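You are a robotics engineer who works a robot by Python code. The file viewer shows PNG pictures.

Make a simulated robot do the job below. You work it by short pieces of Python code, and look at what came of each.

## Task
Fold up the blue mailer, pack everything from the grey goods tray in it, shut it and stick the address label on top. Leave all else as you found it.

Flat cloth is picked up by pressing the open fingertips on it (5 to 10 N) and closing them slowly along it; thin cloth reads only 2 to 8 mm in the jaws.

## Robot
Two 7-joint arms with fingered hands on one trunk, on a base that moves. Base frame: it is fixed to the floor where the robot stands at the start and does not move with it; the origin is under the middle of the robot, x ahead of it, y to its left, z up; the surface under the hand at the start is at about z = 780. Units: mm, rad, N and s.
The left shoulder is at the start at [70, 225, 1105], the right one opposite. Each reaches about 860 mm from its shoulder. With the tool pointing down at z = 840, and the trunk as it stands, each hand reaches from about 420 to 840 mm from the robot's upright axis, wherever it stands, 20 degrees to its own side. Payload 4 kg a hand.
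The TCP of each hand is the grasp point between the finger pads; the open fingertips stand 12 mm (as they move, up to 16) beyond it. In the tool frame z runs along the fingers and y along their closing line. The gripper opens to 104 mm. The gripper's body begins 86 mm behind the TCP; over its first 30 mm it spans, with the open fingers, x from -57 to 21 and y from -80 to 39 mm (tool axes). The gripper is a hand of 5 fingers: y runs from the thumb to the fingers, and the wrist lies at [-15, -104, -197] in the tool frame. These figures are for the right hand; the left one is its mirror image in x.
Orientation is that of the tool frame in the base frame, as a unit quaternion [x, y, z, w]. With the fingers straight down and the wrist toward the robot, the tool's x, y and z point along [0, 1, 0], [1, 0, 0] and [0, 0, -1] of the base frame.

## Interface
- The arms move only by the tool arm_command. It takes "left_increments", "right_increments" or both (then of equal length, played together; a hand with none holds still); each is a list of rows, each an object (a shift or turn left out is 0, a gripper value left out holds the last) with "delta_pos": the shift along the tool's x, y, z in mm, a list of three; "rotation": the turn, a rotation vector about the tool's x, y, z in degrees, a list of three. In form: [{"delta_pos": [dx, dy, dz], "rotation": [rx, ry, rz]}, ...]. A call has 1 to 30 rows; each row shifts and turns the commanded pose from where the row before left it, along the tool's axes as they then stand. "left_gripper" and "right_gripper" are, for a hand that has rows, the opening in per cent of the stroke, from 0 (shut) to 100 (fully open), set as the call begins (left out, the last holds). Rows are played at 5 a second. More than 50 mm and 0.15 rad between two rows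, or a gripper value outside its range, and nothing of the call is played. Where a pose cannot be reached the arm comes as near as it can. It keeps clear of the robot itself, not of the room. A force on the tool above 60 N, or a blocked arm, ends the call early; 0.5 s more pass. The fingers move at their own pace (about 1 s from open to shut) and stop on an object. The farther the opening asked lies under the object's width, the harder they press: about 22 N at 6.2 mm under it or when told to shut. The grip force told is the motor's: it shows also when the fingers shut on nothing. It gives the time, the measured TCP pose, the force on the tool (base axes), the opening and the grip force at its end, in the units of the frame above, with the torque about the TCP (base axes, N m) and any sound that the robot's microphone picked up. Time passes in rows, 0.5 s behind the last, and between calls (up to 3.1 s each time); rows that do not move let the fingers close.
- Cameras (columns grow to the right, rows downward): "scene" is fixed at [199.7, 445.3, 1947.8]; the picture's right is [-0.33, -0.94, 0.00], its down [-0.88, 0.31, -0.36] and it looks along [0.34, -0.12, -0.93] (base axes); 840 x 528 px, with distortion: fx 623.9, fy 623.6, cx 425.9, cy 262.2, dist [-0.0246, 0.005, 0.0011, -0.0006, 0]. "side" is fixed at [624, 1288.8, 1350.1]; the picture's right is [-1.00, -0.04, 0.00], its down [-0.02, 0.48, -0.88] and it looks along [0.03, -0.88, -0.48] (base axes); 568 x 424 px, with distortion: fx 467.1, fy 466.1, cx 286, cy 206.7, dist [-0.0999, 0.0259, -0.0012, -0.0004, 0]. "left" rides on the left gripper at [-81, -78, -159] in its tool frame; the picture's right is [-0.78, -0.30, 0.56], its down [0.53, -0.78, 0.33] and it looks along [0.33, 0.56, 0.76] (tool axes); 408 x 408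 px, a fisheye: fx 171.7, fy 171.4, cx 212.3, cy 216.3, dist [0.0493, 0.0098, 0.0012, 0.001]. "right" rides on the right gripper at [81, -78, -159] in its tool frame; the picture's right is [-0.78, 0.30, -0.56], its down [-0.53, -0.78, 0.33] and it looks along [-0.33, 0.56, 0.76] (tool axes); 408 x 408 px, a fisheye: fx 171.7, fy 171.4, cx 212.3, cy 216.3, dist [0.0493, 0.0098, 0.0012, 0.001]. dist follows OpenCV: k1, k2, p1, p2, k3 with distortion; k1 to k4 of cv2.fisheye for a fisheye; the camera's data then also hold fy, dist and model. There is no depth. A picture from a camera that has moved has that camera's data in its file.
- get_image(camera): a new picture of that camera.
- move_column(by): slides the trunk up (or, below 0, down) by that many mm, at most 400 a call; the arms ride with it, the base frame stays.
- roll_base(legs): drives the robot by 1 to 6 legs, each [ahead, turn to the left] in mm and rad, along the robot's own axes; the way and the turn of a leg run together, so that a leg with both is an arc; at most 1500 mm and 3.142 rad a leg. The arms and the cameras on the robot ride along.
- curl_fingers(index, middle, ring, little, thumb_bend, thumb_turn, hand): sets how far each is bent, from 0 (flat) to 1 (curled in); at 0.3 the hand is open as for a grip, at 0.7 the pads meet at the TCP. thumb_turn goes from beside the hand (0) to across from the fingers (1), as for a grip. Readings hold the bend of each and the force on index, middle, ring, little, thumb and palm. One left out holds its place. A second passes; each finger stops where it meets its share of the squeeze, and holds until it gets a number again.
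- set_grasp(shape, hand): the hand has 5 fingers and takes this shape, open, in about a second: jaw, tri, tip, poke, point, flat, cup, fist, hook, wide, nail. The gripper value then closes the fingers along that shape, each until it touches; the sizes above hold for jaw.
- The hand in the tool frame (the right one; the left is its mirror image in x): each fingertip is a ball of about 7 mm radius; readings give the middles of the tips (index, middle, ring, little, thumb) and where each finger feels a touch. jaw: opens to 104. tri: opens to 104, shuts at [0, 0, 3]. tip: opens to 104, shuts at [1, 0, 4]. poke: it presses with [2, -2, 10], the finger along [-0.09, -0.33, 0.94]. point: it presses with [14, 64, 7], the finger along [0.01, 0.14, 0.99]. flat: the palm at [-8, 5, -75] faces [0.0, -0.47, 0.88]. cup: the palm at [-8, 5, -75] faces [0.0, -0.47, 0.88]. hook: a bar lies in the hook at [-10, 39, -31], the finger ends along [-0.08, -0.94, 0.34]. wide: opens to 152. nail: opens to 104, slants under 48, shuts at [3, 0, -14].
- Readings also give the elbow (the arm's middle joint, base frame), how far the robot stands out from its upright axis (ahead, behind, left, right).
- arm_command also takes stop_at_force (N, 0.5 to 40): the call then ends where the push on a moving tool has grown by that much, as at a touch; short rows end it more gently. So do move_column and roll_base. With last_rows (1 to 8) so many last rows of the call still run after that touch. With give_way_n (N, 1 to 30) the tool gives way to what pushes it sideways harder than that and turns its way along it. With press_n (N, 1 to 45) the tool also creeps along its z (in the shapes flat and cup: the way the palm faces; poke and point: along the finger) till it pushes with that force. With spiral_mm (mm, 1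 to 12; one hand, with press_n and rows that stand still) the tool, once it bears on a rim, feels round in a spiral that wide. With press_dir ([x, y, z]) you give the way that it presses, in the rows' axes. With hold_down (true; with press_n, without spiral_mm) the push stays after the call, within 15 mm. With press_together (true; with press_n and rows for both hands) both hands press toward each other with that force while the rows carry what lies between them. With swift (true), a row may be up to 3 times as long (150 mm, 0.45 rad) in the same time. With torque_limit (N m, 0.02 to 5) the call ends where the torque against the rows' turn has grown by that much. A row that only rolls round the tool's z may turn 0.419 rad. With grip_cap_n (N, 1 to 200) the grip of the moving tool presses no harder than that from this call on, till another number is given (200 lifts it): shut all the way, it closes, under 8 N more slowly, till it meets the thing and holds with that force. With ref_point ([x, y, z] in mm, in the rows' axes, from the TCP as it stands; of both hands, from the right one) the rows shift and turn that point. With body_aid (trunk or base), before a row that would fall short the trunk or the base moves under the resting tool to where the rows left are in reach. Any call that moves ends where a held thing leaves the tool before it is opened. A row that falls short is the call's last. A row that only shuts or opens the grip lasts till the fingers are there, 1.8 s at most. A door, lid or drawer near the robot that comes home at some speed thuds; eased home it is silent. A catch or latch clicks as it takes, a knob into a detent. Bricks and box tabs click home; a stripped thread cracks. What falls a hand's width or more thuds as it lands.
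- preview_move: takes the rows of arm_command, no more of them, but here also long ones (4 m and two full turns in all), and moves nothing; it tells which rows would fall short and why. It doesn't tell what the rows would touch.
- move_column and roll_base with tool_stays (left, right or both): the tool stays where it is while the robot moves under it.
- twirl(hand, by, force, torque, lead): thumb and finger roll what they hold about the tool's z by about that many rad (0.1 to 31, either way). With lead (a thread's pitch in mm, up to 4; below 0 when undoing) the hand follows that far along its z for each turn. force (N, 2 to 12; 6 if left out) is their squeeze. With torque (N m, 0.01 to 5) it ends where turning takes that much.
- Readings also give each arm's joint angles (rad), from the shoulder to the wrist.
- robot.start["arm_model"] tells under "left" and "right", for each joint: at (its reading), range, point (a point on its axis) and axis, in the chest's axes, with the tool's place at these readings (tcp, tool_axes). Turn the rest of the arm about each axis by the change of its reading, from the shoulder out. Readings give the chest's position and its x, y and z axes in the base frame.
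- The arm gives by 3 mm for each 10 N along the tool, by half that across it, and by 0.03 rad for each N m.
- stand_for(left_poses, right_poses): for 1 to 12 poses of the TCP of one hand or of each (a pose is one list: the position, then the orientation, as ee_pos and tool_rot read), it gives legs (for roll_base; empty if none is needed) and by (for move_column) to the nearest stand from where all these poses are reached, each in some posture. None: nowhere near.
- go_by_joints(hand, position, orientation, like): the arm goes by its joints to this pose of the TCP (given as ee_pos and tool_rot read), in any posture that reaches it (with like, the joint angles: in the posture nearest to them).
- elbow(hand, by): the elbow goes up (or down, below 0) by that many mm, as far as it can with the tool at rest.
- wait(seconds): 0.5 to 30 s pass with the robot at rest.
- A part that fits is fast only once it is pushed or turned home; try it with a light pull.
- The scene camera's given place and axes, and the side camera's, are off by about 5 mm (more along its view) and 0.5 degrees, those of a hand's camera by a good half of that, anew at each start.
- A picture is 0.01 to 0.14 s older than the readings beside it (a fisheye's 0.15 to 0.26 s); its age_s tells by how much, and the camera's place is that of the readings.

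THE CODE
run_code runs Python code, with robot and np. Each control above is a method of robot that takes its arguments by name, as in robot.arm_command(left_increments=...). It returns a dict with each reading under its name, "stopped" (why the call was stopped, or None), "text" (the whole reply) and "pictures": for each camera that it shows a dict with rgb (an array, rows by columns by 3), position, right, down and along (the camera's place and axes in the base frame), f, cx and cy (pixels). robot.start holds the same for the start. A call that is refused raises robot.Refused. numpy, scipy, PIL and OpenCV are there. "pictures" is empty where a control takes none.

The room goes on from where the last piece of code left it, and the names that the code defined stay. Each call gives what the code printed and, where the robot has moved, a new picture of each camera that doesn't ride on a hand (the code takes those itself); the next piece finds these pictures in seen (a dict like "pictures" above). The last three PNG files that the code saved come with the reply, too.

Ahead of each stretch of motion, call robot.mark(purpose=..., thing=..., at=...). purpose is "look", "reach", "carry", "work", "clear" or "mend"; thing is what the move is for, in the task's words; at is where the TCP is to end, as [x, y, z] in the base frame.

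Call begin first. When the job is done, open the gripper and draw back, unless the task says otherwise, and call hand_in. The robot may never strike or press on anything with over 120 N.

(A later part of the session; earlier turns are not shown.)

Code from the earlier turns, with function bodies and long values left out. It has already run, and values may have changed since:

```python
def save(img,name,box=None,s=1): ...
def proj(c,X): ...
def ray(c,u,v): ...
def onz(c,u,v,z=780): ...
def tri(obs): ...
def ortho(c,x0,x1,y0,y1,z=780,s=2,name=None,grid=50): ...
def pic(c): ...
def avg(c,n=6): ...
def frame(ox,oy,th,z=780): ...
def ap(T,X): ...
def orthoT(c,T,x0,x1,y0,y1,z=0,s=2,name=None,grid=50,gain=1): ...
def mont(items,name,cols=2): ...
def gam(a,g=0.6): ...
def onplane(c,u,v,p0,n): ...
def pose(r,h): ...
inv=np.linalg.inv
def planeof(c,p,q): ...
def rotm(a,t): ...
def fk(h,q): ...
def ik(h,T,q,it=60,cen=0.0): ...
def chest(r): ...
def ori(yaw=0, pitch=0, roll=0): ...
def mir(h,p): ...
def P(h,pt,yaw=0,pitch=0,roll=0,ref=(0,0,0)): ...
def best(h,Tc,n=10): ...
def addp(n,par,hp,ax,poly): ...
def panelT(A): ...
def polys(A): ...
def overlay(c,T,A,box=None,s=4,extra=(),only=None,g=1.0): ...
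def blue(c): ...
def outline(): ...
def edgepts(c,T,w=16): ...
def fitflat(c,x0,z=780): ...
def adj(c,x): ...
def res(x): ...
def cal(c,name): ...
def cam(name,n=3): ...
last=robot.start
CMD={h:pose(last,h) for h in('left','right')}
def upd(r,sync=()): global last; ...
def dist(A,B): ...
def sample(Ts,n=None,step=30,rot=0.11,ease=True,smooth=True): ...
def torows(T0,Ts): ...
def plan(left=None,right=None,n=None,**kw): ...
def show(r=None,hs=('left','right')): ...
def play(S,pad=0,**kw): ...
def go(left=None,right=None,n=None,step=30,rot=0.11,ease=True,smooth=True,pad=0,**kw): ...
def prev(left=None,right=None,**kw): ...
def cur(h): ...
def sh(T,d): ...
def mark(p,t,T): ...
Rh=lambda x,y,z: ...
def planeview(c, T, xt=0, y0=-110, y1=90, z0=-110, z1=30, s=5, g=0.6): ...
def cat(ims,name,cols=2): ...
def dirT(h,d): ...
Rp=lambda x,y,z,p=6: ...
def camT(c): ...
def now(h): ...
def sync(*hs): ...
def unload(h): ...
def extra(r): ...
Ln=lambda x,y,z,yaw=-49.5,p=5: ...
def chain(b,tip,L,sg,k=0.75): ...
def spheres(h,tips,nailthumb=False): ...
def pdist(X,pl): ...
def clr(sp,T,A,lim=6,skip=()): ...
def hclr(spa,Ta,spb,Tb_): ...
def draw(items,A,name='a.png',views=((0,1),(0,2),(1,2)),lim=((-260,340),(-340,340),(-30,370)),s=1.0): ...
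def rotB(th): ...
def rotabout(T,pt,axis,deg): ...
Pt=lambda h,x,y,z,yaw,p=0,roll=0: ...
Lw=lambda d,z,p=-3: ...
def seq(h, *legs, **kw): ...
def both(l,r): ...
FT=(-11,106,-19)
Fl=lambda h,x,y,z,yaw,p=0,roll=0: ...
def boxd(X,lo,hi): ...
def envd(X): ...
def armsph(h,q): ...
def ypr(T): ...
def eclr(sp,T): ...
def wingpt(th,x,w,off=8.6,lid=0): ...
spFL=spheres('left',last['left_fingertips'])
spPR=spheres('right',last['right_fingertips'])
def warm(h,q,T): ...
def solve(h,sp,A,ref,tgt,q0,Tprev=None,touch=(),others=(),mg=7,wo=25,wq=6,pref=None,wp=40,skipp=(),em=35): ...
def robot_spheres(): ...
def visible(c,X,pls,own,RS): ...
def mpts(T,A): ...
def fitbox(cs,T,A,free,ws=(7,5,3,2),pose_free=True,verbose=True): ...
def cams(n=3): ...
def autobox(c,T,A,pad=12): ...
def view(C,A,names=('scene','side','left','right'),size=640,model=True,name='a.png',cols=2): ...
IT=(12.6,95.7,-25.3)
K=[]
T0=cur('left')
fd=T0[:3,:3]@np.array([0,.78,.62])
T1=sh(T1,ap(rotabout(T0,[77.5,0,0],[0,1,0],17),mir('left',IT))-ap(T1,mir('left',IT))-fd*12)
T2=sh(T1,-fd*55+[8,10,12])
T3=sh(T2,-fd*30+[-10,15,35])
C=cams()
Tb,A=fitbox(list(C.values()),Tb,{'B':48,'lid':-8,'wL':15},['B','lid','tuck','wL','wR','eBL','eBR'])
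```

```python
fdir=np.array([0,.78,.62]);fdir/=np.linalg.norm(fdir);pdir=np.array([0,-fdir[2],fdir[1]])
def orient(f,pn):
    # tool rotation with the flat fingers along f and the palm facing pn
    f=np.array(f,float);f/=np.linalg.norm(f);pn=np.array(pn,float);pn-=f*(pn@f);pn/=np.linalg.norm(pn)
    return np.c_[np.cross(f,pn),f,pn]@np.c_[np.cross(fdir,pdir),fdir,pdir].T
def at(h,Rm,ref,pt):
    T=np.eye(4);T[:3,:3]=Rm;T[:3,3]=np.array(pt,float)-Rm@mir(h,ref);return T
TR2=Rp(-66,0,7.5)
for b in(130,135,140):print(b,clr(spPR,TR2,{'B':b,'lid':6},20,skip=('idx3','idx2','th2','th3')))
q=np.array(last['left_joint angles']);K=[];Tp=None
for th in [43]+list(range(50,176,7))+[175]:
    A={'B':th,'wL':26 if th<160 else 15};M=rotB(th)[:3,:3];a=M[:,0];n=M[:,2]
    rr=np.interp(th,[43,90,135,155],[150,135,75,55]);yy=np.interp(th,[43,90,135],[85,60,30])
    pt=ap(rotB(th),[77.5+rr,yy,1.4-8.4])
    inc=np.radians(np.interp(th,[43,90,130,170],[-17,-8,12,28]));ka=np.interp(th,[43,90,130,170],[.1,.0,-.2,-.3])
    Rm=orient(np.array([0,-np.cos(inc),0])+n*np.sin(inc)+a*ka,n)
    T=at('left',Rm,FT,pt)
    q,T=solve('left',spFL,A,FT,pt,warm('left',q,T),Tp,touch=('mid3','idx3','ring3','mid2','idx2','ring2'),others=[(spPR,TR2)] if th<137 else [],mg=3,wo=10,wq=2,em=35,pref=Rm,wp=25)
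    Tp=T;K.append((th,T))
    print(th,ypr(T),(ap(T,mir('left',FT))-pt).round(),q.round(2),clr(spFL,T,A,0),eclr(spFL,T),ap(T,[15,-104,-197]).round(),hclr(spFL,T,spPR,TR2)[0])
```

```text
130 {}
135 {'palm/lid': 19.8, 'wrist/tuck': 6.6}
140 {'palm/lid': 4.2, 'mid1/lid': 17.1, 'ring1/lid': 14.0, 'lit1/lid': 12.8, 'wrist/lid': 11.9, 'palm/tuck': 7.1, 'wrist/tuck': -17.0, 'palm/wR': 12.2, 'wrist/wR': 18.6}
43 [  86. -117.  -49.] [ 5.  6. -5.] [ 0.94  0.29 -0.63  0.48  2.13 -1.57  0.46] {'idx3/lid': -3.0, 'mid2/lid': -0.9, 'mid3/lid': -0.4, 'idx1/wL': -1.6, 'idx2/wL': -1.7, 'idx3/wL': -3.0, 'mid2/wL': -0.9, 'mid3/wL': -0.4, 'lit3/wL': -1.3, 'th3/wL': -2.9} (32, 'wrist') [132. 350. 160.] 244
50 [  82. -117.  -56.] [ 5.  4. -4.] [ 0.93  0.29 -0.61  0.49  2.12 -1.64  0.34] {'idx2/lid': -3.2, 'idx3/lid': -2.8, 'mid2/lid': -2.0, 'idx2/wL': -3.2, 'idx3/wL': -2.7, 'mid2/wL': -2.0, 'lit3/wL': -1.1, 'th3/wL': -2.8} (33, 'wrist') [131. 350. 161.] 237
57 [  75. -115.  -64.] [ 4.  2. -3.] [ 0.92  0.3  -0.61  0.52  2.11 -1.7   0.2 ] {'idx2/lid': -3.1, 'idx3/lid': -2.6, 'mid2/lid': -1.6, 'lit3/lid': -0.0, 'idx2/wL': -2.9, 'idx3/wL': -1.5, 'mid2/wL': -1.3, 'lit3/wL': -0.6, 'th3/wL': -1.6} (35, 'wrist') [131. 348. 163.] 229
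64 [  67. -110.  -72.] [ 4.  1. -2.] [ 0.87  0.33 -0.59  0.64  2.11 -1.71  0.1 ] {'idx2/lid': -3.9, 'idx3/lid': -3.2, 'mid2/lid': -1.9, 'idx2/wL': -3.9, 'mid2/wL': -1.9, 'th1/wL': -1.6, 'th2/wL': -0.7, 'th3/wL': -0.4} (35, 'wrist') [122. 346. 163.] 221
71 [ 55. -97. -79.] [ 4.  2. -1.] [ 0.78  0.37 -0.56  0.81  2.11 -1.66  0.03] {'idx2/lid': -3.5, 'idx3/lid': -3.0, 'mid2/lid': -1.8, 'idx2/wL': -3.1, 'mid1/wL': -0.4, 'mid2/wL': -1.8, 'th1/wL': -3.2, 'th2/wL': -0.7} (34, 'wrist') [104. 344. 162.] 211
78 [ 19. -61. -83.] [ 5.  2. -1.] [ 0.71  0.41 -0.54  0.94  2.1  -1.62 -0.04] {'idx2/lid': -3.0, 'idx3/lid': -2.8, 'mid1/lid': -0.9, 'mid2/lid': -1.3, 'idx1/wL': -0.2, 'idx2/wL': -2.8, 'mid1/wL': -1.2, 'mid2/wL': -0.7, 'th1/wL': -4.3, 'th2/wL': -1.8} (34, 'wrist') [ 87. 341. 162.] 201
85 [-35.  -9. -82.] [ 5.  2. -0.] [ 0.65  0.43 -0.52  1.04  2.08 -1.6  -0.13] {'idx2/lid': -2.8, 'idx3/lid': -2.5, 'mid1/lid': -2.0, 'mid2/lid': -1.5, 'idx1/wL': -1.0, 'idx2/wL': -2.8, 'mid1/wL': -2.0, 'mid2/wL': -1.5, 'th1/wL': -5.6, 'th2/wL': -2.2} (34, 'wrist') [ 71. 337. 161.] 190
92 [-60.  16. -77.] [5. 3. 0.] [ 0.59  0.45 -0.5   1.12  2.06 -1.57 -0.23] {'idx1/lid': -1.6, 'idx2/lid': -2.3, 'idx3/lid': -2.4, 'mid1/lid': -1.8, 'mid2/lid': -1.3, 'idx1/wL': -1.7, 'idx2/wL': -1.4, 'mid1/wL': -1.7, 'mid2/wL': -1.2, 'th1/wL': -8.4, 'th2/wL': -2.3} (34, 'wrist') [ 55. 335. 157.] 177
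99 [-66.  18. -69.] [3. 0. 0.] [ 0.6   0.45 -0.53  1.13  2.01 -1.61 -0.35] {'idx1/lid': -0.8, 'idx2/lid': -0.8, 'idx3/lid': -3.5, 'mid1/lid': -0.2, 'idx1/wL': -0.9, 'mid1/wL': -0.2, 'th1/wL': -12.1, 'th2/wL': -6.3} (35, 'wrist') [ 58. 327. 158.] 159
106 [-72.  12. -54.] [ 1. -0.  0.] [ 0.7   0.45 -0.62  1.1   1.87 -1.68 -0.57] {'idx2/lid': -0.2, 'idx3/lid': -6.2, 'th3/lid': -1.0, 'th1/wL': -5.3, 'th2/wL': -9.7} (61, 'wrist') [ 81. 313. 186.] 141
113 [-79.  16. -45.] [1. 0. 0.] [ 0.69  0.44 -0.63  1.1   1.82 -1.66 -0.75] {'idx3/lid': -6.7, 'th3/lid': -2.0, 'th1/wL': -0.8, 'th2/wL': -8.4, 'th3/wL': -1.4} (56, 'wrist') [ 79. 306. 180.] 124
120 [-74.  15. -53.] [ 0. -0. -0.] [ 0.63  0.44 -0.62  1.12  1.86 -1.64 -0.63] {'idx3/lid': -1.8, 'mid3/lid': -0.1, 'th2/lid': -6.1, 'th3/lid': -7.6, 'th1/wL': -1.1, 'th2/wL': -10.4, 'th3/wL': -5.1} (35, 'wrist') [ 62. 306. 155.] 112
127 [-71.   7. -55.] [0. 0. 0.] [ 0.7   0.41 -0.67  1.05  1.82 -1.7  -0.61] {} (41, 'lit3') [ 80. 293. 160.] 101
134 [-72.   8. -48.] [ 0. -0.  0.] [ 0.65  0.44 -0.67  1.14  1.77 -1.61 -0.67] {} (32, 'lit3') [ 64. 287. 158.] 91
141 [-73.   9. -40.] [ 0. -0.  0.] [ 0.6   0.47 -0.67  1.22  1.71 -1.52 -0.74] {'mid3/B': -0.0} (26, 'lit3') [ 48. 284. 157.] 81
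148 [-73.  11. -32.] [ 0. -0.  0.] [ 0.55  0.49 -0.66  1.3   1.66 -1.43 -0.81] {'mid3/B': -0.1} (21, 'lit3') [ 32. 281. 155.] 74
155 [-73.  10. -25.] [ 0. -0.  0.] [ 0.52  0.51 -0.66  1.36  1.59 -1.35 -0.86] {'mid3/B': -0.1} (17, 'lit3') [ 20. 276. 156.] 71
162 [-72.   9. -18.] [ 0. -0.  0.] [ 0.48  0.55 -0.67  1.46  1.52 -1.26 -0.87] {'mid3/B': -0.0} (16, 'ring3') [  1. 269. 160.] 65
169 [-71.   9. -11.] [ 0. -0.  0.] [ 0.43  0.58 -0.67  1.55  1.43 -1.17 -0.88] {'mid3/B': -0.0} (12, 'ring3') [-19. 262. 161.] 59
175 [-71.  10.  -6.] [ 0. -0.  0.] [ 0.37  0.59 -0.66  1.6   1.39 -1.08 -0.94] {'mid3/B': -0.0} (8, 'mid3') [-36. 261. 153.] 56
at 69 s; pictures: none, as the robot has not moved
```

```python
q=np.array(last['left_joint angles']);K=[];Tp=None
for th in [43]+list(range(50,176,7))+[175]:
    A={'B':th,'wL':np.interp(th,[43,60,110,135,160,170],[36,42,42,26,26,15])};M=rotB(th)[:3,:3];a=M[:,0];n=M[:,2]
    rr=np.interp(th,[43,90,135,155],[150,135,75,55]);yy=np.interp(th,[43,90,135],[100,75,30])
    pt=ap(rotB(th),[77.5+rr,yy,1.4-9.4])
    inc=np.radians(np.interp(th,[43,90,130,170],[-24,-12,14,28]));ka=np.interp(th,[43,90,130,170],[.25,.0,-.25,-.35])
    Rm=orient(np.array([0,-np.cos(inc),0])+n*np.sin(inc)+a*ka,n)
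    T=at('left',Rm,FT,pt)
    q,T=solve('left',spFL,A,FT,pt,warm('left',q,T),Tp,touch=('mid3','idx3','ring3','mid2','idx2','ring2','th3','th2','lit3'),others=[(spPR,TR2)] if th<137 else [],mg=2,wo=25,wq=2,em=32,pref=Rm,wp=25)
    Tp=T;K.append((th,T))
    print(th,ap(T,mir('left',FT)).round(),(ap(T,mir('left',FT))-pt).round(),q.round(2),clr(spFL,T,A,-1),eclr(spFL,T),ap(T,[15,-104,-197]).round())
Ta=K[0][1];f0=Ta[:3,:3]@fdir;n0=rotB(43)[:3,2]
Pre=[sh(Ta,-f0*75-n0*12),sh(Ta,-f0*35-n0*12)]
Tm=sample([cur('left'),Pre[0]],2,ease=False)[0];Tm=sh(Tm,(-15,25,15))
sync('left');A0={'B':43.4,'wL':26}
S=plan(left=[Tm]+Pre+[Ta])
for T in S['left']:
    T=inv(Tb)@T;print(ap(T,mir('left',FT)).round(),clr(spFL,T,A0,3),eclr(spFL,T))
_=prev(left=[Tm]+Pre+[T for t,T in K])
```

```text
43 [195. 102.  95.] [ 2.  2. -1.] [ 0.79  0.39 -0.6   0.78  2.19 -1.39  0.64] {'idx3/lid': -3.1, 'mid3/lid': -1.3, 'ring3/lid': -1.0, 'idx3/wL': -3.1, 'mid3/wL': -1.3, 'ring3/wL': -1.0, 'lit3/wL': -3.5, 'th2/wL': -7.8, 'th3/wL': -8.6} (31, 'wrist') [103. 353. 159.]
50 [182.  97. 107.] [ 2.  1. -1.] [ 0.9   0.33 -0.62  0.55  2.2  -1.61  0.53] {'ring3/lid': -2.1, 'ring3/wL': -2.1, 'lit3/wL': -2.5, 'th2/wL': -1.8} (31, 'wrist') [123. 361. 159.]
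57 [166.  93. 117.] [ 2.  1. -1.] [ 0.87  0.35 -0.6   0.61  2.2  -1.65  0.42] {'mid2/lid': -1.8, 'mid3/lid': -1.3, 'ring3/lid': -1.4, 'mid2/wL': -1.8, 'mid3/wL': -1.3, 'ring3/wL': -1.1, 'lit3/wL': -1.4} (31, 'wrist') [118. 361. 159.]
64 [150.  89. 125.] [ 2.  0. -1.] [ 0.84  0.37 -0.59  0.69  2.19 -1.68  0.31] {'mid2/lid': -1.5, 'mid3/lid': -1.0, 'ring3/lid': -1.0, 'mid2/wL': -1.4, 'lit3/wL': -1.5} (32, 'wrist') [112. 360. 160.]
71 [134.  86. 131.] [ 1.  0. -0.] [ 0.8   0.39 -0.58  0.75  2.18 -1.7   0.21] {'mid2/lid': -1.0, 'mid2/wL': -1.0, 'lit3/wL': -1.9} (32, 'wrist') [105. 358. 160.]
78 [117.  82. 135.] [ 1.  0. -0.] [ 0.77  0.41 -0.58  0.82  2.17 -1.72  0.09] {'mid2/lid': -1.1, 'mid2/wL': -1.1, 'lit3/wL': -2.4} (32, 'wrist') [ 97. 355. 160.]
85 [100.  78. 137.] [ 1.  1. -0.] [ 0.73  0.43 -0.57  0.9   2.15 -1.71 -0.02] {'lit3/lid': -1.9, 'lit3/wL': -3.1} (33, 'wrist') [ 88. 352. 161.]
92 [ 83.  73. 134.] [ 1. -0.  0.] [ 0.65  0.47 -0.55  1.04  2.15 -1.65 -0.03] {'ring3/lid': -1.8, 'lit3/lid': -6.2, 'lit3/wL': -7.5} (32, 'wrist') [ 67. 347. 158.]
99 [ 69.  66. 125.] [1. 0. 0.] [ 0.73  0.44 -0.63  0.94  2.09 -1.76 -0.24] {'lit3/lid': -2.6, 'th3/lid': -1.0, 'lit3/wL': -1.6, 'th3/wL': -1.0} (32, 'wrist') [ 86. 339. 160.]
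106 [ 56.  59. 113.] [1. 0. 0.] [ 0.73  0.44 -0.67  0.95  2.05 -1.76 -0.34] {'lit3/B': -1.5, 'lit3/lid': -1.4} (32, 'wrist') [ 86. 329. 159.]
113 [ 46.  52. 101.] [0. 0. 0.] [ 0.72  0.44 -0.68  0.99  2.   -1.74 -0.42] {} (32, 'wrist') [ 82. 319. 158.]
120 [38. 44. 88.] [ 0. -1. -0.] [ 0.62  0.5  -0.66  1.18  1.93 -1.58 -0.49] {'th2/lid': -9.7, 'th3/lid': -8.7, 'th2/wL': -9.7, 'th3/wL': -8.7} (41, 'wrist') [ 52. 310. 159.]
127 [34. 38. 76.] [0. 0. 0.] [ 0.65  0.48 -0.7   1.15  1.88 -1.6  -0.53] {} (40, 'lit3') [ 61. 299. 159.]
134 [31. 31. 63.] [-0. -0.  0.] [ 0.62  0.49 -0.71  1.2   1.83 -1.53 -0.6 ] {} (31, 'lit3') [ 51. 289. 156.]
141 [30. 30. 52.] [-0. -0.  0.] [ 0.6   0.5  -0.71  1.25  1.77 -1.47 -0.66] {} (25, 'lit3') [ 41. 285. 156.]
148 [30. 30. 42.] [-0. -0.  0.] [ 0.57  0.52 -0.72  1.31  1.71 -1.41 -0.72] {} (19, 'lit3') [ 31. 281. 156.]
155 [32. 30. 33.] [-0. -0.  0.] [ 0.55  0.54 -0.72  1.36  1.65 -1.33 -0.76] {} (15, 'lit3') [ 21. 276. 157.]
162 [28. 30. 27.] [-0. -0.  0.] [ 0.51  0.57 -0.73  1.45  1.58 -1.25 -0.78] {} (15, 'lit3') [  3. 270. 160.]
169 [25. 30. 21.] [-0. -0.  0.] [ 0.46  0.6  -0.73  1.54  1.51 -1.15 -0.8 ] {} (11, 'ring3') [-17. 264. 159.]
175 [24. 30. 16.] [-0. -0. -0.] [ 0.41  0.62 -0.73  1.6   1.44 -1.06 -0.84] {} (8, 'ring3') [-35. 261. 154.]
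[ 36. 212. 171.] {} (89, 'wrist')
[ 42. 214. 172.] {} (87, 'lit1')
[ 48. 216. 172.] {} (84, 'lit1')
[ 56. 218. 172.] {} (79, 'lit1')
[ 65. 220. 172.] {} (75, 'lit1')
[ 75. 222. 170.] {} (70, 'lit1')
[ 87. 223. 168.] {} (64, 'palm')
[ 99. 224. 164.] {} (57, 'palm')
[110. 225. 159.] {} (51, 'palm')
[121. 225. 152.] {} (44, 'palm')
[133. 224. 144.] {} (39, 'palm')
[146. 221. 137.] {} (35, 'palm')
[158. 215. 130.] {} (35, 'palm')
[168. 207. 124.] {} (36, 'palm')
[175. 197. 118.] {} (38, 'palm')
[178. 185. 112.] {} (42, 'palm')
[178. 172. 107.] {} (43, 'wrist')
[182. 158. 103.] {} (38, 'wrist')
[189. 140.  97.] {} (32, 'wrist')
[193. 126.  96.] {'th3/wL': -0.3} (31, 'wrist')
[195. 114.  95.] {'idx3/wL': 2.7, 'lit2/wL': 2.8, 'lit3/wL': -1.3, 'th2/wL': 0.9, 'th3/wL': -8.5} (31, 'wrist')
[195. 102.  95.] {'idx3/lid': -2.1, 'mid2/lid': 1.8, 'mid3/lid': -0.3, 'ring3/lid': -0.2, 'idx1/wL': -0.3, 'idx2/wL': 1.8, 'idx3/wL': -2.1, 'mid1/wL': 0.1, 'mid2/wL': -0.6, 'mid3/wL': -0.4, 'ring1/wL': 1.2, 'ring2/wL': 2.3, 'ring3/wL': -0.2, 'lit1/wL': 1.6, 'lit2/wL': -2.1, 'lit3/wL': -6.2, 'th2/wL': 2.6, 'th3/wL': -8.0} (31, 'wrist')
49 rows: every row is in reach
left fingertips at the last pose, as now bent (base frame): [[380.0, -95.0, 805.0], [402.0, -106.0, 797.0], [424.0, -96.0, 796.0], [446.0, -71.0, 800.0], [353.0, -54.0, 826.0]]
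at 69 s; pictures: scene, side
```

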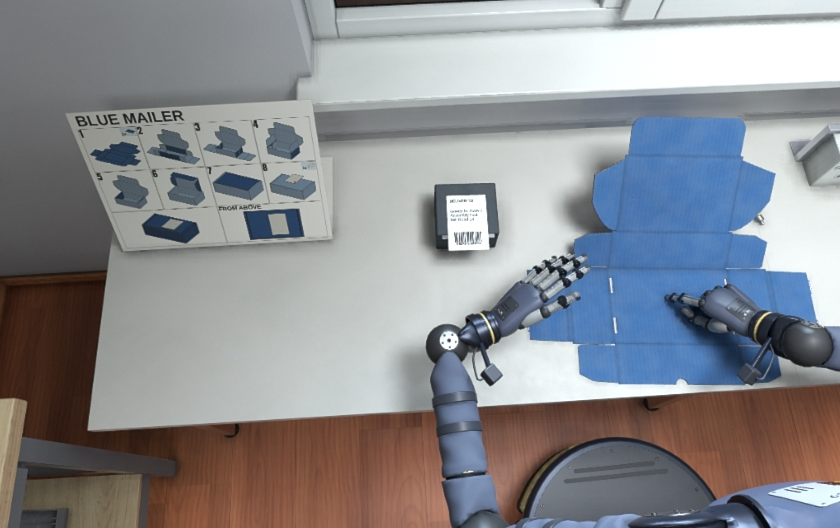

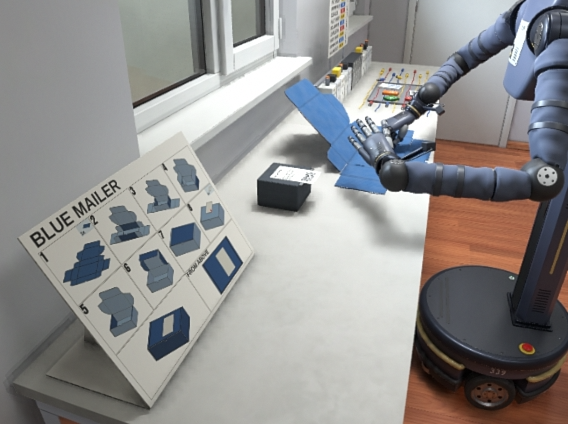

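```python
K=[k for k in K if k[0]!=120]
Ta=sh(K[1][1],ap(rotB(43),[77.5+150,100,-9])-ap(K[1][1],mir('left',FT)));K[0]=(43,Ta);f0=Ta[:3,:3]@fdir
Pre=[sh(Ta,-f0*80-n0*8+[0,0,8]),sh(Ta,-f0*38-n0*10)]
Tm=sh(sample([cur('left'),Pre[0]],2,ease=False)[0],(-15,25,15))
Ww=inv(panelT(A0)['wL']);S=plan(left=[Tm]+Pre+[Ta]);ok=True
for T in S['left'][-9:]:
    T=inv(Tb)@T;print(ap(Ww@T,last['left_fingertips'])[:,1:].round().tolist(),eclr(spFL,T));ok&=eclr(spFL,T)[0]>12
print(ok)
```

```text
[[220.0, -13.0], [206.0, -20.0], [213.0, -26.0], [237.0, -30.0], [267.0, -1.0]] (37, 'palm')
[[207.0, -17.0], [194.0, -21.0], [201.0, -25.0], [226.0, -27.0], [253.0, -9.0]] (39, 'palm')
[[194.0, -17.0], [182.0, -19.0], [190.0, -22.0], [215.0, -22.0], [240.0, -13.0]] (40, 'palm')
[[181.0, -16.0], [169.0, -17.0], [177.0, -18.0], [203.0, -18.0], [226.0, -13.0]] (38, 'wrist')
[[160.0, -19.0], [148.0, -19.0], [157.0, -21.0], [183.0, -21.0], [205.0, -16.0]] (27, 'wrist')
[[142.0, -18.0], [130.0, -18.0], [139.0, -20.0], [165.0, -20.0], [187.0, -15.0]] (21, 'wrist')
[[129.0, -14.0], [117.0, -14.0], [126.0, -16.0], [152.0, -16.0], [175.0, -11.0]] (20, 'wrist')
[[118.0, -9.0], [106.0, -9.0], [115.0, -11.0], [141.0, -11.0], [164.0, -6.0]] (20, 'wrist')
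[[108.0, -4.0], [96.0, -4.0], [105.0, -6.0], [131.0, -6.0], [153.0, -1.0]] (20, 'wrist')
True
at 69 s; pictures: none, as the robot has not moved
```

```python
unload('right')
mark('mend','blue mailer',Ta)
l=S['left'];r_=seq('right',(None,len(l)-5),([sh(cur('right'),(0,0,14)),Rp(-30,0,26),Rp(-66,0,15)],7))
play(both(l,r_));sync('right')
r=go(right=[Rp(-66,0,12)],n=5,press_n=15,press_dir=dirT('right',(0,0,-1)),hold_down=True);show()
c=cams(2);Tb,A=fitbox(list(c.values()),Tb,{'B':46,'lid':0,'wL':30},['B','lid','wL'])
mark('work','blue mailer',K[12][1])
r=go(left=[T for t,T in K[1:] if t<=134],n=24,pad=3);show()
C=cams()
Tb,A=fitbox(list(C.values()),Tb,{'B':134,'lid':2,'wL':26},['B','lid','wL']);view(C,A,size=520)
```

```text
| left hand out of reach, approached as far as the arm can: row 17 (row 17: joint 4 at its end (1 is at the shoulder); short by 13.0 mm and 0.105 rad)
  | right_touch: [[14.1, 62.3, 3.5], -, -, -, -]
  | right_still pressing with: 15
  | right_touch: [[14.0, 65.1, 2.6], -, -, -, -]
left t 74.4 tcp [107.2 232.1 193.4] F [ 0.3 -0.4  0.4] w 0.0 ff [0.1, 0.1, 0.0, 0.0, 0.0, 0.0] err [95.1    0.153]
   idx [191.9 203.5 147.9] mid [182.2 193.8 125.7] thumb [190.8 241.6 185.3] q [ 1.14  0.32 -0.56  0.02  2.04 -1.88  0.17]
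right t 74.4 tcp [-107.6  -45.7   -1.6] F [ 4.1 -0.  11.4] w 0.0 ff [11.7, 0.1, 0.1, 0.1, 0.1, 0.0] err [0. 0.]
   idx [-61.4   3.1   6.5] mid [-113.1  -61.    54.8] thumb [-95.  -14.9  27.8] q [ 0.51  0.74 -1.42  2.23 -0.03 -1.15  1.07]
fit [ 385.  -134.7  -20.8] {'B': 104.0, 'lid': -70.5, 'wL': 17.4} [115, 108, 84, 103] 0.46
  | left_mean force: [0.16, 0.12, 0.35]
  | right_mean force: [3.4, 0.04, 15.39]
  | right_still pressing with: 15
  | right_touch: [[15.8, 64.6, 4.5], -, -, -, -]
left t 80.5 tcp [-43.2 206.2  49.3] F [ 0.2  0.4 -0.4] w 0.0 ff [0.0, 0.1, 0.0, 0.2, 0.0, 0.0] err [92.75   0.153]
   idx [  7.7 128.7  87.5] mid [ 25.  124.6  68.4] thumb [-19.3 163.2 118. ] q [ 0.63  0.58 -0.59  1.13  1.78 -1.63 -0.79]
right t 80.5 tcp [-1.261e+02 -4.440e+01  1.000e-01] F [ 3.1  1.5 15.8] w 96.3 ff [15.2, 0.1, 0.0, 0.1, 0.0, 0.0] err [2.387 0.014]
   idx [-84.9   3.1   7.2] mid [-131.8  -60.3   56.3] thumb [-114.5  -13.6   29.9] q [ 0.51  0.74 -1.42  2.23 -0.04 -1.14  1.08]
fit [ 384.5 -135.7  -21.2] {'B': 117.4, 'lid': 22.8, 'wL': 52.5} [69, 35, 43, 83] 0.39
at 81 s; pictures: scene, side, a.png
```

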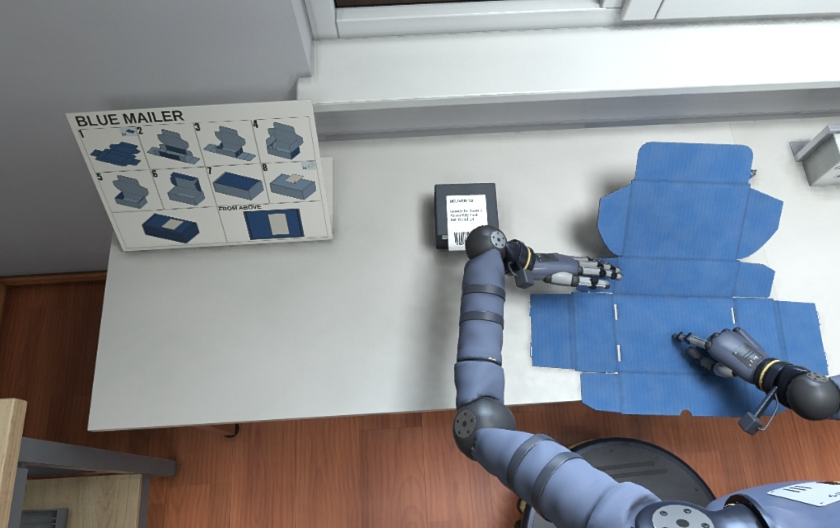

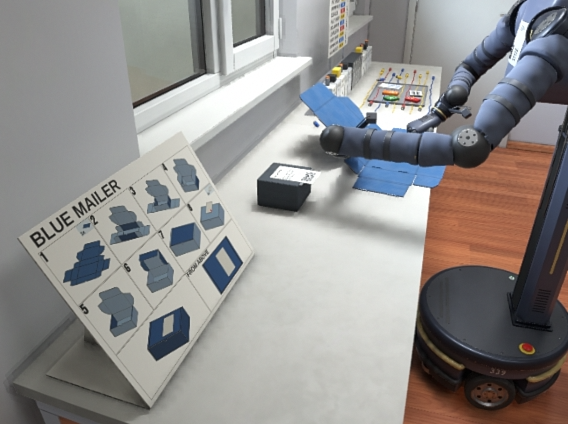

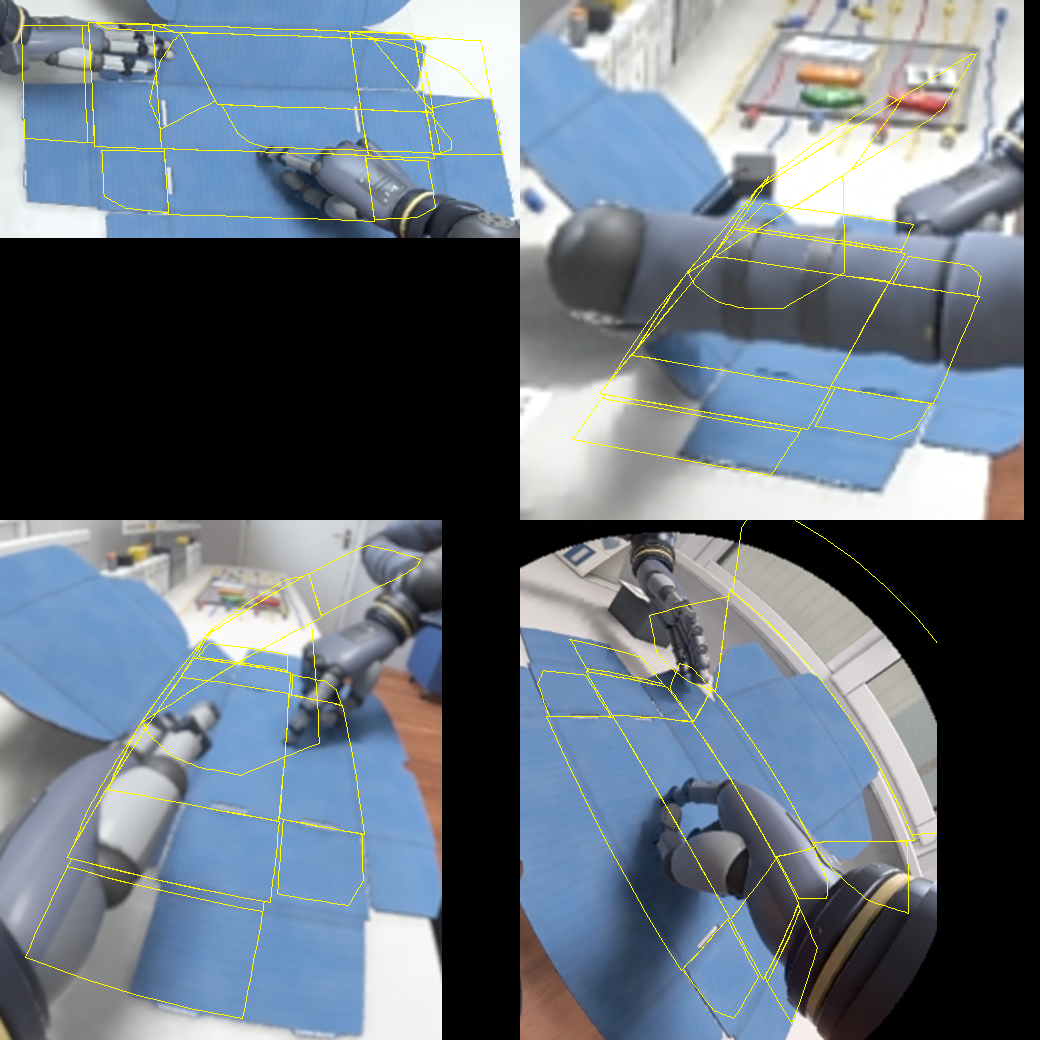

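```python
class Short(Exception): pass
def play(S,pad=0,**kw):
    n=len(next(iter(S.values())))+pad
    S={h:s+[s[-1]]*pad for h,s in S.items()};k=-(-n//30);cut=np.linspace(0,n,k+1).round().astype(int)
    for i,j in zip(cut[:-1],cut[1:]):
        a={h+'_increments':torows(CMD[h],s[i:j]) for h,s in S.items()}
        r=upd(robot.arm_command(**a,**kw));extra(r)
        for h in S:CMD[h]=S[h][j-1]
        short='out of reach' in r['text'] or any(dist(CMD[h],pose(r,h))[0]>15 for h in S) and not(r['stopped'] or 'press_n' in kw or 'give_way_n' in kw)
        if r['stopped'] or short or 'press_n' in kw or 'give_way_n' in kw:
            for h in S:CMD[h]=pose(r,h)
        if short or(r['stopped'] and 'stop_at_force' not in kw):show(r);raise Short(r['stopped'] or 'fell short')
        if r['stopped']:break
    return r
sync('left')
C=cams()
Tb,A=fitbox(list(C.values()),frame(317,-106,-20),{'B':43,'lid':-2,'wL':26},['B','lid','wL']);view(C,A,size=520);show()
print(ap(inv(Tb),last['chest position']),last['robot x, y, heading'])
TT=frame(410.5,-131.5,-14.15)
def tedge():
    p=ap(inv(Tb),ap(TT,[[-209.5,300,0],[-219,-300,0]]));return np.interp([-280,-120,0,120,280],p[::-1,1],p[::-1,0]).round()
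print(tedge())
```

```text
fit [ 315.5 -108.9  -21.1] {'B': 41.6, 'lid': -2.4, 'wL': 24.1} [229, 148, 192, 208] 0.29
left t 80.5 tcp [ 30.  207.   49.3] F [ 0.2  0.4 -0.4] w 0.0 ff [0.0, 0.1, 0.0, 0.2, 0.0, 0.0] err [2.641 0.003]
   idx [ 81.2 129.7  87.5] mid [ 98.6 125.7  68.4] thumb [ 54.1 164.1 118. ] q [ 0.63  0.58 -0.59  1.13  1.78 -1.63 -0.79]
right t 80.5 tcp [-51.8 -44.1   0.1] F [ 3.1  1.5 15.8] w 96.3 ff [15.2, 0.1, 0.0, 0.1, 0.0, 0.0] err [2.387 0.014]
   idx [-10.8   3.7   7.2] mid [-57.4 -60.   56.3] thumb [-40.3 -13.2  29.9] q [ 0.51  0.74 -1.42  2.23 -0.04 -1.14  1.08]
[-409.34765277  -35.99217396  425.7       ] [-77.3, 2.5, -0.243]
[ -88. -105. -117. -130. -147.]
at 81 s; pictures: a.png
```

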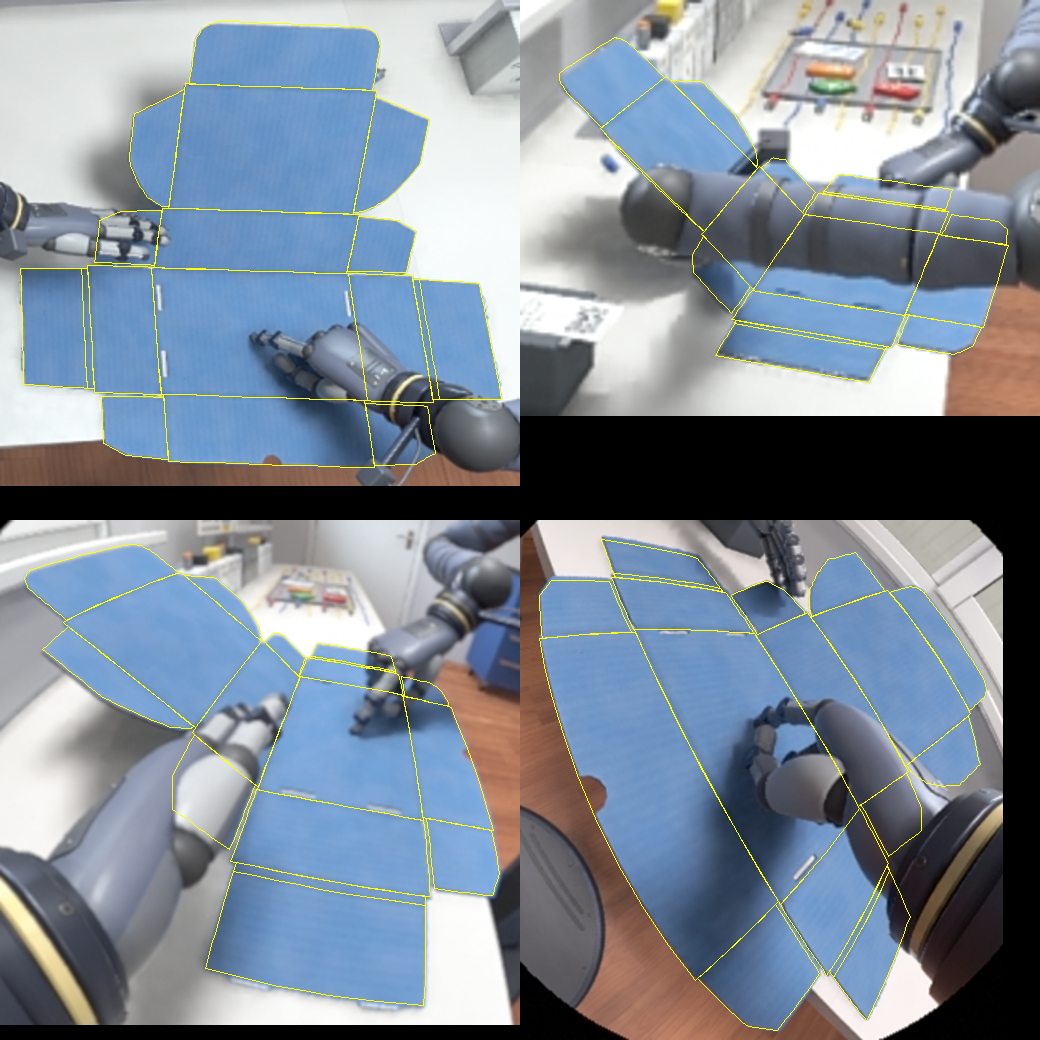

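```python
def check(S):
    n=len(next(iter(S.values())));idx=np.unique(np.linspace(0,n-1,min(n,30)).round().astype(int))
    t=robot.preview_move(**{h+'_increments':torows(CMD[h],[s[i] for i in idx]) for h,s in S.items()})['text']
    return t.startswith('every row is in reach'),t.split('\n')[0][:600]
_play=play
def play(S,pad=0,nocheck=False,**kw):
    if not nocheck:
        ok,t=check(S)
        if not ok: raise Short('preview: '+t)
    return _play(S,pad,**kw)
def sweep(S,sps,A,lim=3,every=1,ref=None,skip=()):
    n=len(next(iter(S.values())))
    for i in range(0,n,every):
        o=[]
        for h in S:
            T=inv(Tb)@S[h][i];Ai=A(i) if callable(A) else A;c=clr(sps[h],T,Ai,lim,skip);e=eclr(sps[h],T)
            if c or e[0]<lim+5:o.append((h,T[:3,3].round().tolist(),c,e))
        if len(S)==2:
            d=hclr(sps['left'],S['left'][i],sps['right'],S['right'][i])
            if d[0]<20:o.append(d)
        if o:print(i,*o)
TRb=inv(Tb)@now('right')
q=np.array(last['left_joint angles']);K=[];Tp=None
for th in [42]+list(range(50,176,7))+[175]:
    A={'B':th,'wL':np.interp(th,[42,60,110,135,160,170],[30,36,36,26,26,15])};M=rotB(th)[:3,:3];a=M[:,0];n=M[:,2]
    rr=np.interp(th,[42,90,120,135,155],[145,130,112,85,55]);yy=np.interp(th,[42,90,120,135],[98,60,35,25])
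    pt=ap(rotB(th),[77.5+rr,yy,1.4-9.4])
    inc=np.radians(np.interp(th,[42,90,120,170],[-14,-2,14,28]));ka=np.interp(th,[42,90,130,170],[.1,.0,-.15,-.3])
    Rm=orient(np.array([0,-np.cos(inc),0])+n*np.sin(inc)+a*ka,n)
    T=at('left',Rm,FT,pt)
    q,T=solve('left',spFL,A,FT,pt,warm('left',q,T),Tp,touch=('mid3','idx3','ring3','mid2','idx2','ring2','th3','th2','lit3'),others=[(spPR,TRb)] if th<121 else [],mg=2,wo=25,wq=2,em=32,pref=Rm,wp=35)
    Tp=T;K.append((th,T))
    if len(K)%2:print(th,ap(T,mir('left',FT)).round(),q.round(2),clr(spFL,T,A,-1),eclr(spFL,T),ap(T,[15,-104,-197]).round())
A0={'B':41.6,'lid':-2.4,'wL':24};n0=rotB(41)[:3,2]
Ta=sh(K[0][1],-n0*4);f0=Ta[:3,:3]@fdir;fc=cur('left')[:3,:3]@fdir
Win=[sh(cur('left'),-fc*50+[5,0,15]),sh(sample([cur('left'),Ta],2,ease=False)[0],(-5,95,25)),sh(Ta,-f0*90-n0*5),sh(Ta,-f0*45-n0*8),Ta]
S=plan(left=Win);sweep(S,{'left':spFL},A0);print(len(S['left']),check(S));print(check(plan(left=Win+[T for t,T in K])))
print(clr(spPR,TRb,{'B':120,'lid':6},25,skip=('idx3','idx2','th2','th3')))
```

```text
42 [193.  99.  90.] [ 0.69  0.42 -0.51  0.96  2.09 -1.49  0.71] {'idx3/lid': -3.7, 'mid3/lid': -1.4, 'idx3/wL': -3.3, 'mid2/wL': -1.4, 'mid3/wL': -1.4, 'lit3/wL': -2.5, 'th2/wL': -1.4, 'th3/wL': -7.8} (32, 'wrist') [129. 357. 160.]
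57 [163.  87. 113.] [ 0.82  0.38 -0.62  0.74  2.19 -1.76  0.48] {'ring3/lid': -1.5, 'lit3/wL': -1.8, 'th2/wL': -1.6} (31, 'wrist') [157. 358. 159.]
71 [132.  76. 127.] [ 0.78  0.44 -0.71  0.88  2.26 -1.76  0.22] {'lit3/lid': -2.1, 'lit3/wL': -3.1, 'th2/wL': -1.2} (31, 'wrist') [143. 349. 159.]
85 [ 99.  64. 132.] [ 0.74  0.49 -0.76  0.99  2.27 -1.75 -0.01] {'lit3/lid': -2.2} (31, 'wrist') [129. 337. 159.]
99 [ 68.  53. 126.] [ 0.68  0.51 -0.75  1.11  2.21 -1.74 -0.21] {'lit3/lid': -1.2} (32, 'wrist') [111. 323. 155.]
113 [ 41.  41. 112.] [ 0.64  0.52 -0.76  1.18  2.12 -1.72 -0.41] {} (36, 'wrist') [ 99. 308. 149.]
127 [25. 30. 86.] [ 0.59  0.56 -0.77  1.33  1.98 -1.59 -0.57] {} (49, 'lit3') [ 75. 292. 156.]
141 [24. 25. 57.] [ 0.54  0.59 -0.78  1.43  1.82 -1.45 -0.7 ] {} (29, 'lit3') [ 57. 279. 157.]
155 [32. 25. 33.] [ 0.5   0.63 -0.79  1.53  1.67 -1.29 -0.79] {} (17, 'lit3') [ 34. 270. 159.]
169 [25. 25. 21.] [ 0.39  0.7  -0.79  1.72  1.49 -1.08 -0.8 ] {} (12, 'ring3') [-11. 259. 161.]
18 ('left', [118.0, 206.0, 186.0], {'idx3/wL': 2.9}, (47, 'wrist'))
20 ('left', [128.0, 171.0, 173.0], {'idx3/wL': 2.5, 'th3/wL': 1.8}, (34, 'wrist'))
21 ('left', [131.0, 157.0, 170.0], {'idx3/wL': 0.3, 'th3/wL': -8.1}, (31, 'wrist'))
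22 ('left', [132.0, 145.0, 169.0], {'idx3/lid': 1.2, 'mid3/lid': 1.4, 'idx1/wL': 2.1, 'idx2/wL': 1.9, 'idx3/wL': -2.5, 'mid2/wL': 1.6, 'mid3/wL': 1.2, 'ring3/wL': 2.4, 'lit3/wL': 0.8, 'th3/wL': -5.9}, (30, 'wrist'))
23 ('left', [133.0, 134.0, 167.0], {'idx3/lid': -4.7, 'mid2/lid': -0.5, 'mid3/lid': -1.3, 'ring3/lid': 0.8, 'idx1/wL': -2.5, 'idx2/wL': -1.4, 'idx3/wL': -4.2, 'mid1/wL': -0.2, 'mid2/wL': -1.7, 'mid3/wL': -1.3, 'ring1/wL': 2.7, 'ring3/wL': 0.8, 'lit2/wL': 1.7, 'lit3/wL': -2.4, 'th3/wL': -2.7}, (29, 'wrist'))
24 (True, 'every row is in reach')
(True, 'every row is in reach')
{'palm/lid': 18.8, 'lit1/lid': 24.5}
at 81 s; pictures: scene, side
```

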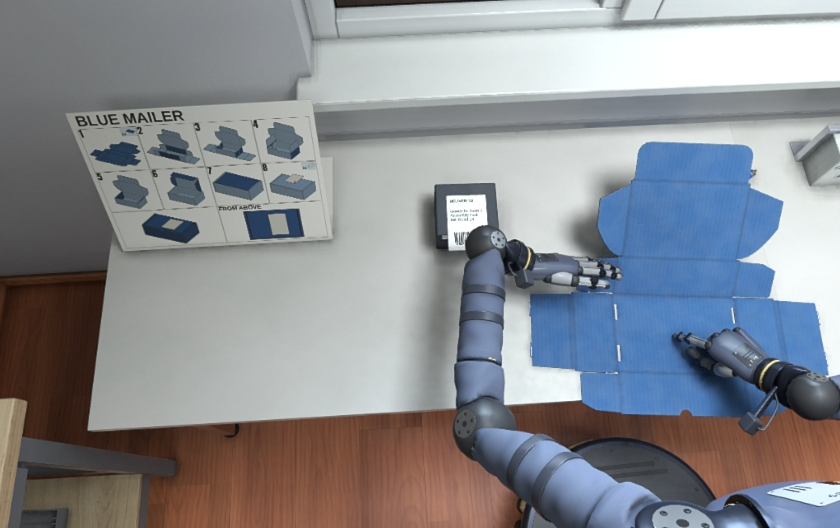

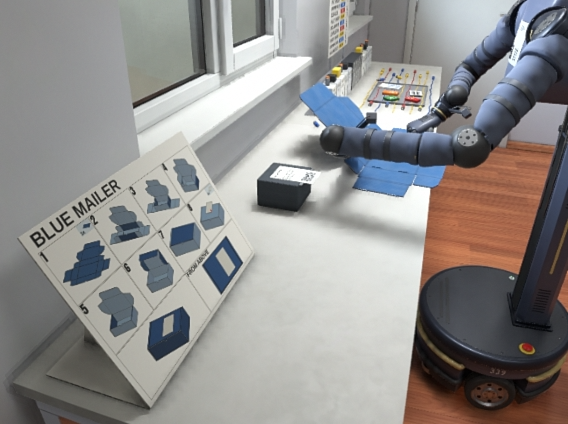

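```python
Ta=sh(K[1][1],ap(rotB(40),[77.5+145,100,-12])-ap(K[1][1],mir('left',FT)));f0=Ta[:3,:3]@fdir
Win=[sh(cur('left'),-fc*50+[5,0,15]),sh(sample([cur('left'),Ta],2,ease=False)[0],(-10,95,30)),sh(Ta,-f0*88+[0,0,-2]),sh(Ta,-f0*45-n0*8),Ta]
S=plan(left=Win);Ww=inv(panelT(A0)['wL']);ok=True
for T in S['left'][-8:]:
    T=inv(Tb)@T;w=ap(Ww@T,last['left_fingertips'])[:,1:];print(w.round().tolist(),eclr(spFL,T));ok&=eclr(spFL,T)[0]>12 and not((abs(w[:,0]-180)<14)&(w[:,1]>-7)).any()
sweep({'left':S['left'][:-4]},{'left':spFL},A0)
print(ok,check(S))
if ok:
    mark('mend','blue mailer',Ta);r=play(S);show(hs=['left'])
    W=[T for t,T in K[1:] if t<=120];mark('work','blue mailer',W[-1])
    r=go(left=W,n=20,pad=3);show()
    C=cams();T_,A=fitbox(list(C.values()),Tb,{'B':119,'lid':3,'wL':26},['B','lid','wL']);view(C,A,size=520)
```

```text
[[205.0, -24.0], [195.0, -29.0], [205.0, -36.0], [232.0, -41.0], [247.0, -18.0]] (25, 'palm')
[[194.0, -25.0], [185.0, -27.0], [195.0, -32.0], [222.0, -35.0], [237.0, -22.0]] (27, 'palm')
[[180.0, -24.0], [171.0, -26.0], [181.0, -30.0], [208.0, -32.0], [223.0, -22.0]] (27, 'wrist')
[[157.0, -24.0], [148.0, -26.0], [158.0, -29.0], [185.0, -31.0], [200.0, -22.0]] (18, 'wrist')
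[[140.0, -21.0], [130.0, -23.0], [141.0, -26.0], [168.0, -28.0], [182.0, -19.0]] (14, 'wrist')
[[126.0, -16.0], [117.0, -18.0], [127.0, -22.0], [155.0, -24.0], [169.0, -14.0]] (12, 'wrist')
[[115.0, -11.0], [105.0, -13.0], [116.0, -17.0], [143.0, -19.0], [157.0, -9.0]] (11, 'wrist')
[[105.0, -6.0], [95.0, -8.0], [106.0, -11.0], [133.0, -13.0], [147.0, -4.0]] (11, 'wrist')
False (False, 'left hand would fall short: row 11, 12, 13, 14 (row 11: joint 6 at its end (1 is at the shoulder); short by 8.0 mm and 0.105 rad; the last pose is in reach with the trunk moved by -150.0 mm; with body_aid the robot looks for a place from which the rows are in reach)')
at 81 s; pictures: scene, side
```

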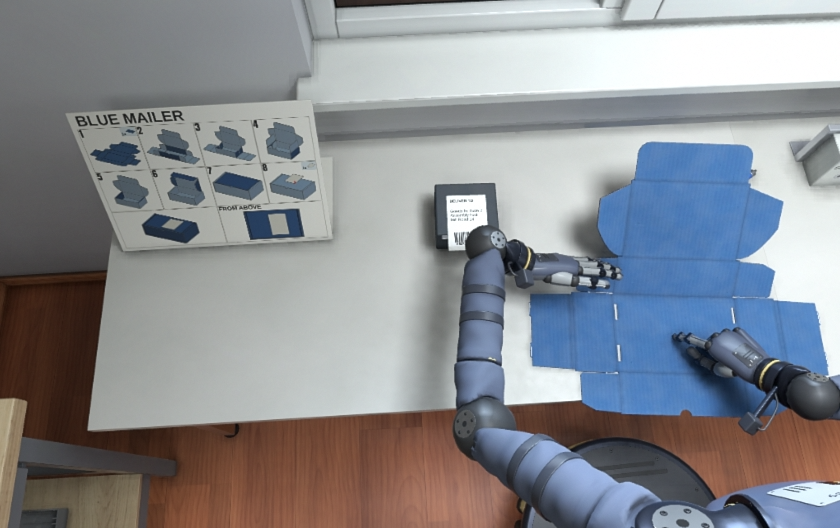

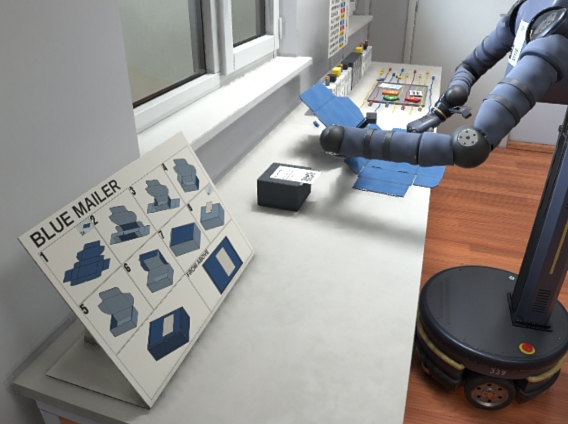

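```python
Ta=K[0][1];f0=Ta[:3,:3]@fdir
Ta=sh(rotabout(Ta,ap(Ta,mir('left',FT)),f0,-7),-n0*8)
w=ap(Ww@Ta,last['left_fingertips'])[:,2];w2=ap(Ww@sh(K[0][1],-n0*8),last['left_fingertips'])[:,2]
if w[4]>w2[4]: Ta=sh(rotabout(K[0][1],ap(K[0][1],mir('left',FT)),f0,7),-n0*8)
Win=[sh(cur('left'),-fc*50+[0,0,15]),sh(sample([cur('left'),Ta],2,ease=False)[0],(-10,92,25)),sh(Ta,-f0*88-n0*9),sh(Ta,-f0*45-n0*11),Ta]
S=plan(left=Win);ok=True
for T in S['left'][-8:]:
    T=inv(Tb)@T;w=ap(Ww@T,last['left_fingertips'])[:,1:];print(w.round().tolist(),eclr(spFL,T));ok&=eclr(spFL,T)[0]>12 and not((abs(w[:,0]-182)<12)&(w[:,1]>-7)).any()
sweep({'left':S['left'][:-4]},{'left':spFL},A0)
ck=check(S);print(ok,ck)
if ok and ck[0]:
    mark('mend','blue mailer',Ta);r=play(S);show(hs=['left'])
    W=[T for t,T in K[1:] if t<=120];mark('work','blue mailer',W[-1])
    r=go(left=W,n=20,pad=3);show()
    C=cams();T_,A=fitbox(list(C.values()),Tb,{'B':119,'lid':3,'wL':26},['B','lid','wL']);view(C,A,size=520)
```

```text
[[201.0, -20.0], [190.0, -22.0], [199.0, -24.0], [224.0, -22.0], [246.0, -12.0]] (37, 'palm')
[[193.0, -19.0], [181.0, -20.0], [190.0, -20.0], [214.0, -15.0], [237.0, -13.0]] (42, 'palm')
[[179.0, -19.0], [167.0, -19.0], [176.0, -18.0], [201.0, -13.0], [223.0, -14.0]] (41, 'wrist')
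[[157.0, -20.0], [146.0, -20.0], [154.0, -19.0], [179.0, -14.0], [202.0, -15.0]] (33, 'wrist')
[[141.0, -19.0], [129.0, -19.0], [138.0, -18.0], [162.0, -12.0], [185.0, -14.0]] (29, 'wrist')
[[127.0, -16.0], [116.0, -16.0], [125.0, -15.0], [149.0, -9.0], [172.0, -11.0]] (27, 'wrist')
[[116.0, -12.0], [104.0, -12.0], [113.0, -11.0], [138.0, -6.0], [160.0, -7.0]] (26, 'wrist')
[[105.0, -8.0], [93.0, -8.0], [102.0, -7.0], [127.0, -1.0], [150.0, -3.0]] (25, 'wrist')
True (True, 'every row is in reach')
  | right_still pressing with: 15
  | right_touch: [[15.6, 65.1, 5.2], -, -, -, -]
left t 86.0 tcp [141.5 130.7 170.5] F [ 0.2 -0.3  0.1] w 0.0 ff [0.0, 0.0, 0.0, 0.0, 0.0, 0.0] err [4.468 0.012]
   idx [210.8 104.4 102.9] mid [195.7  93.9  84.5] thumb [218.7 143.3 138.7] q [ 0.7   0.39 -0.5   0.91  2.1  -1.49  0.81]
  | left_mean force: [1.85, 0.16, 0.86]
  | left_touch: [-, -, [33.0, 94.3, -16.8], -, -]
  | right_mean force: [2.28, -0.61, 15.53]
  | right_still pressing with: 15
  | right_touch: [[15.6, 65.1, 5.2], -, -, -, -]
left t 91.0 tcp [-33.9 120.7  96.1] F [0.2 1.1 0.4] w 0.0 ff [0.0, 0.0, 1.2, 0.1, 0.1, 0.1] err [1.998 0.006]
   idx [ 21.7  43.3 127.3] mid [ 31.8  34.4 104.9] thumb [  9.6  86.1 158.7] q [ 0.52  0.44 -0.52  1.28  1.88 -1.79 -0.41]
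right t 91.0 tcp [-52.1 -44.4  -0.1] F [ 2.7  0.8 14.4] w 96.1 ff [15.2, 0.0, 0.1, 0.0, 0.1, 0.0] err [2.518 0.014]
   idx [-10.    3.6   6.8] mid [-57.7 -60.3  56.1] thumb [-40.6 -13.5  29.7] q [ 0.51  0.74 -1.42  2.23 -0.04 -1.14  1.08]
fit [ 315.3 -109.2  -21.2] {'B': 109.1, 'lid': 14.8, 'wL': 30.7} [198, 133, 121, 169] 0.37
at 91 s; pictures: scene, side, a.png
```

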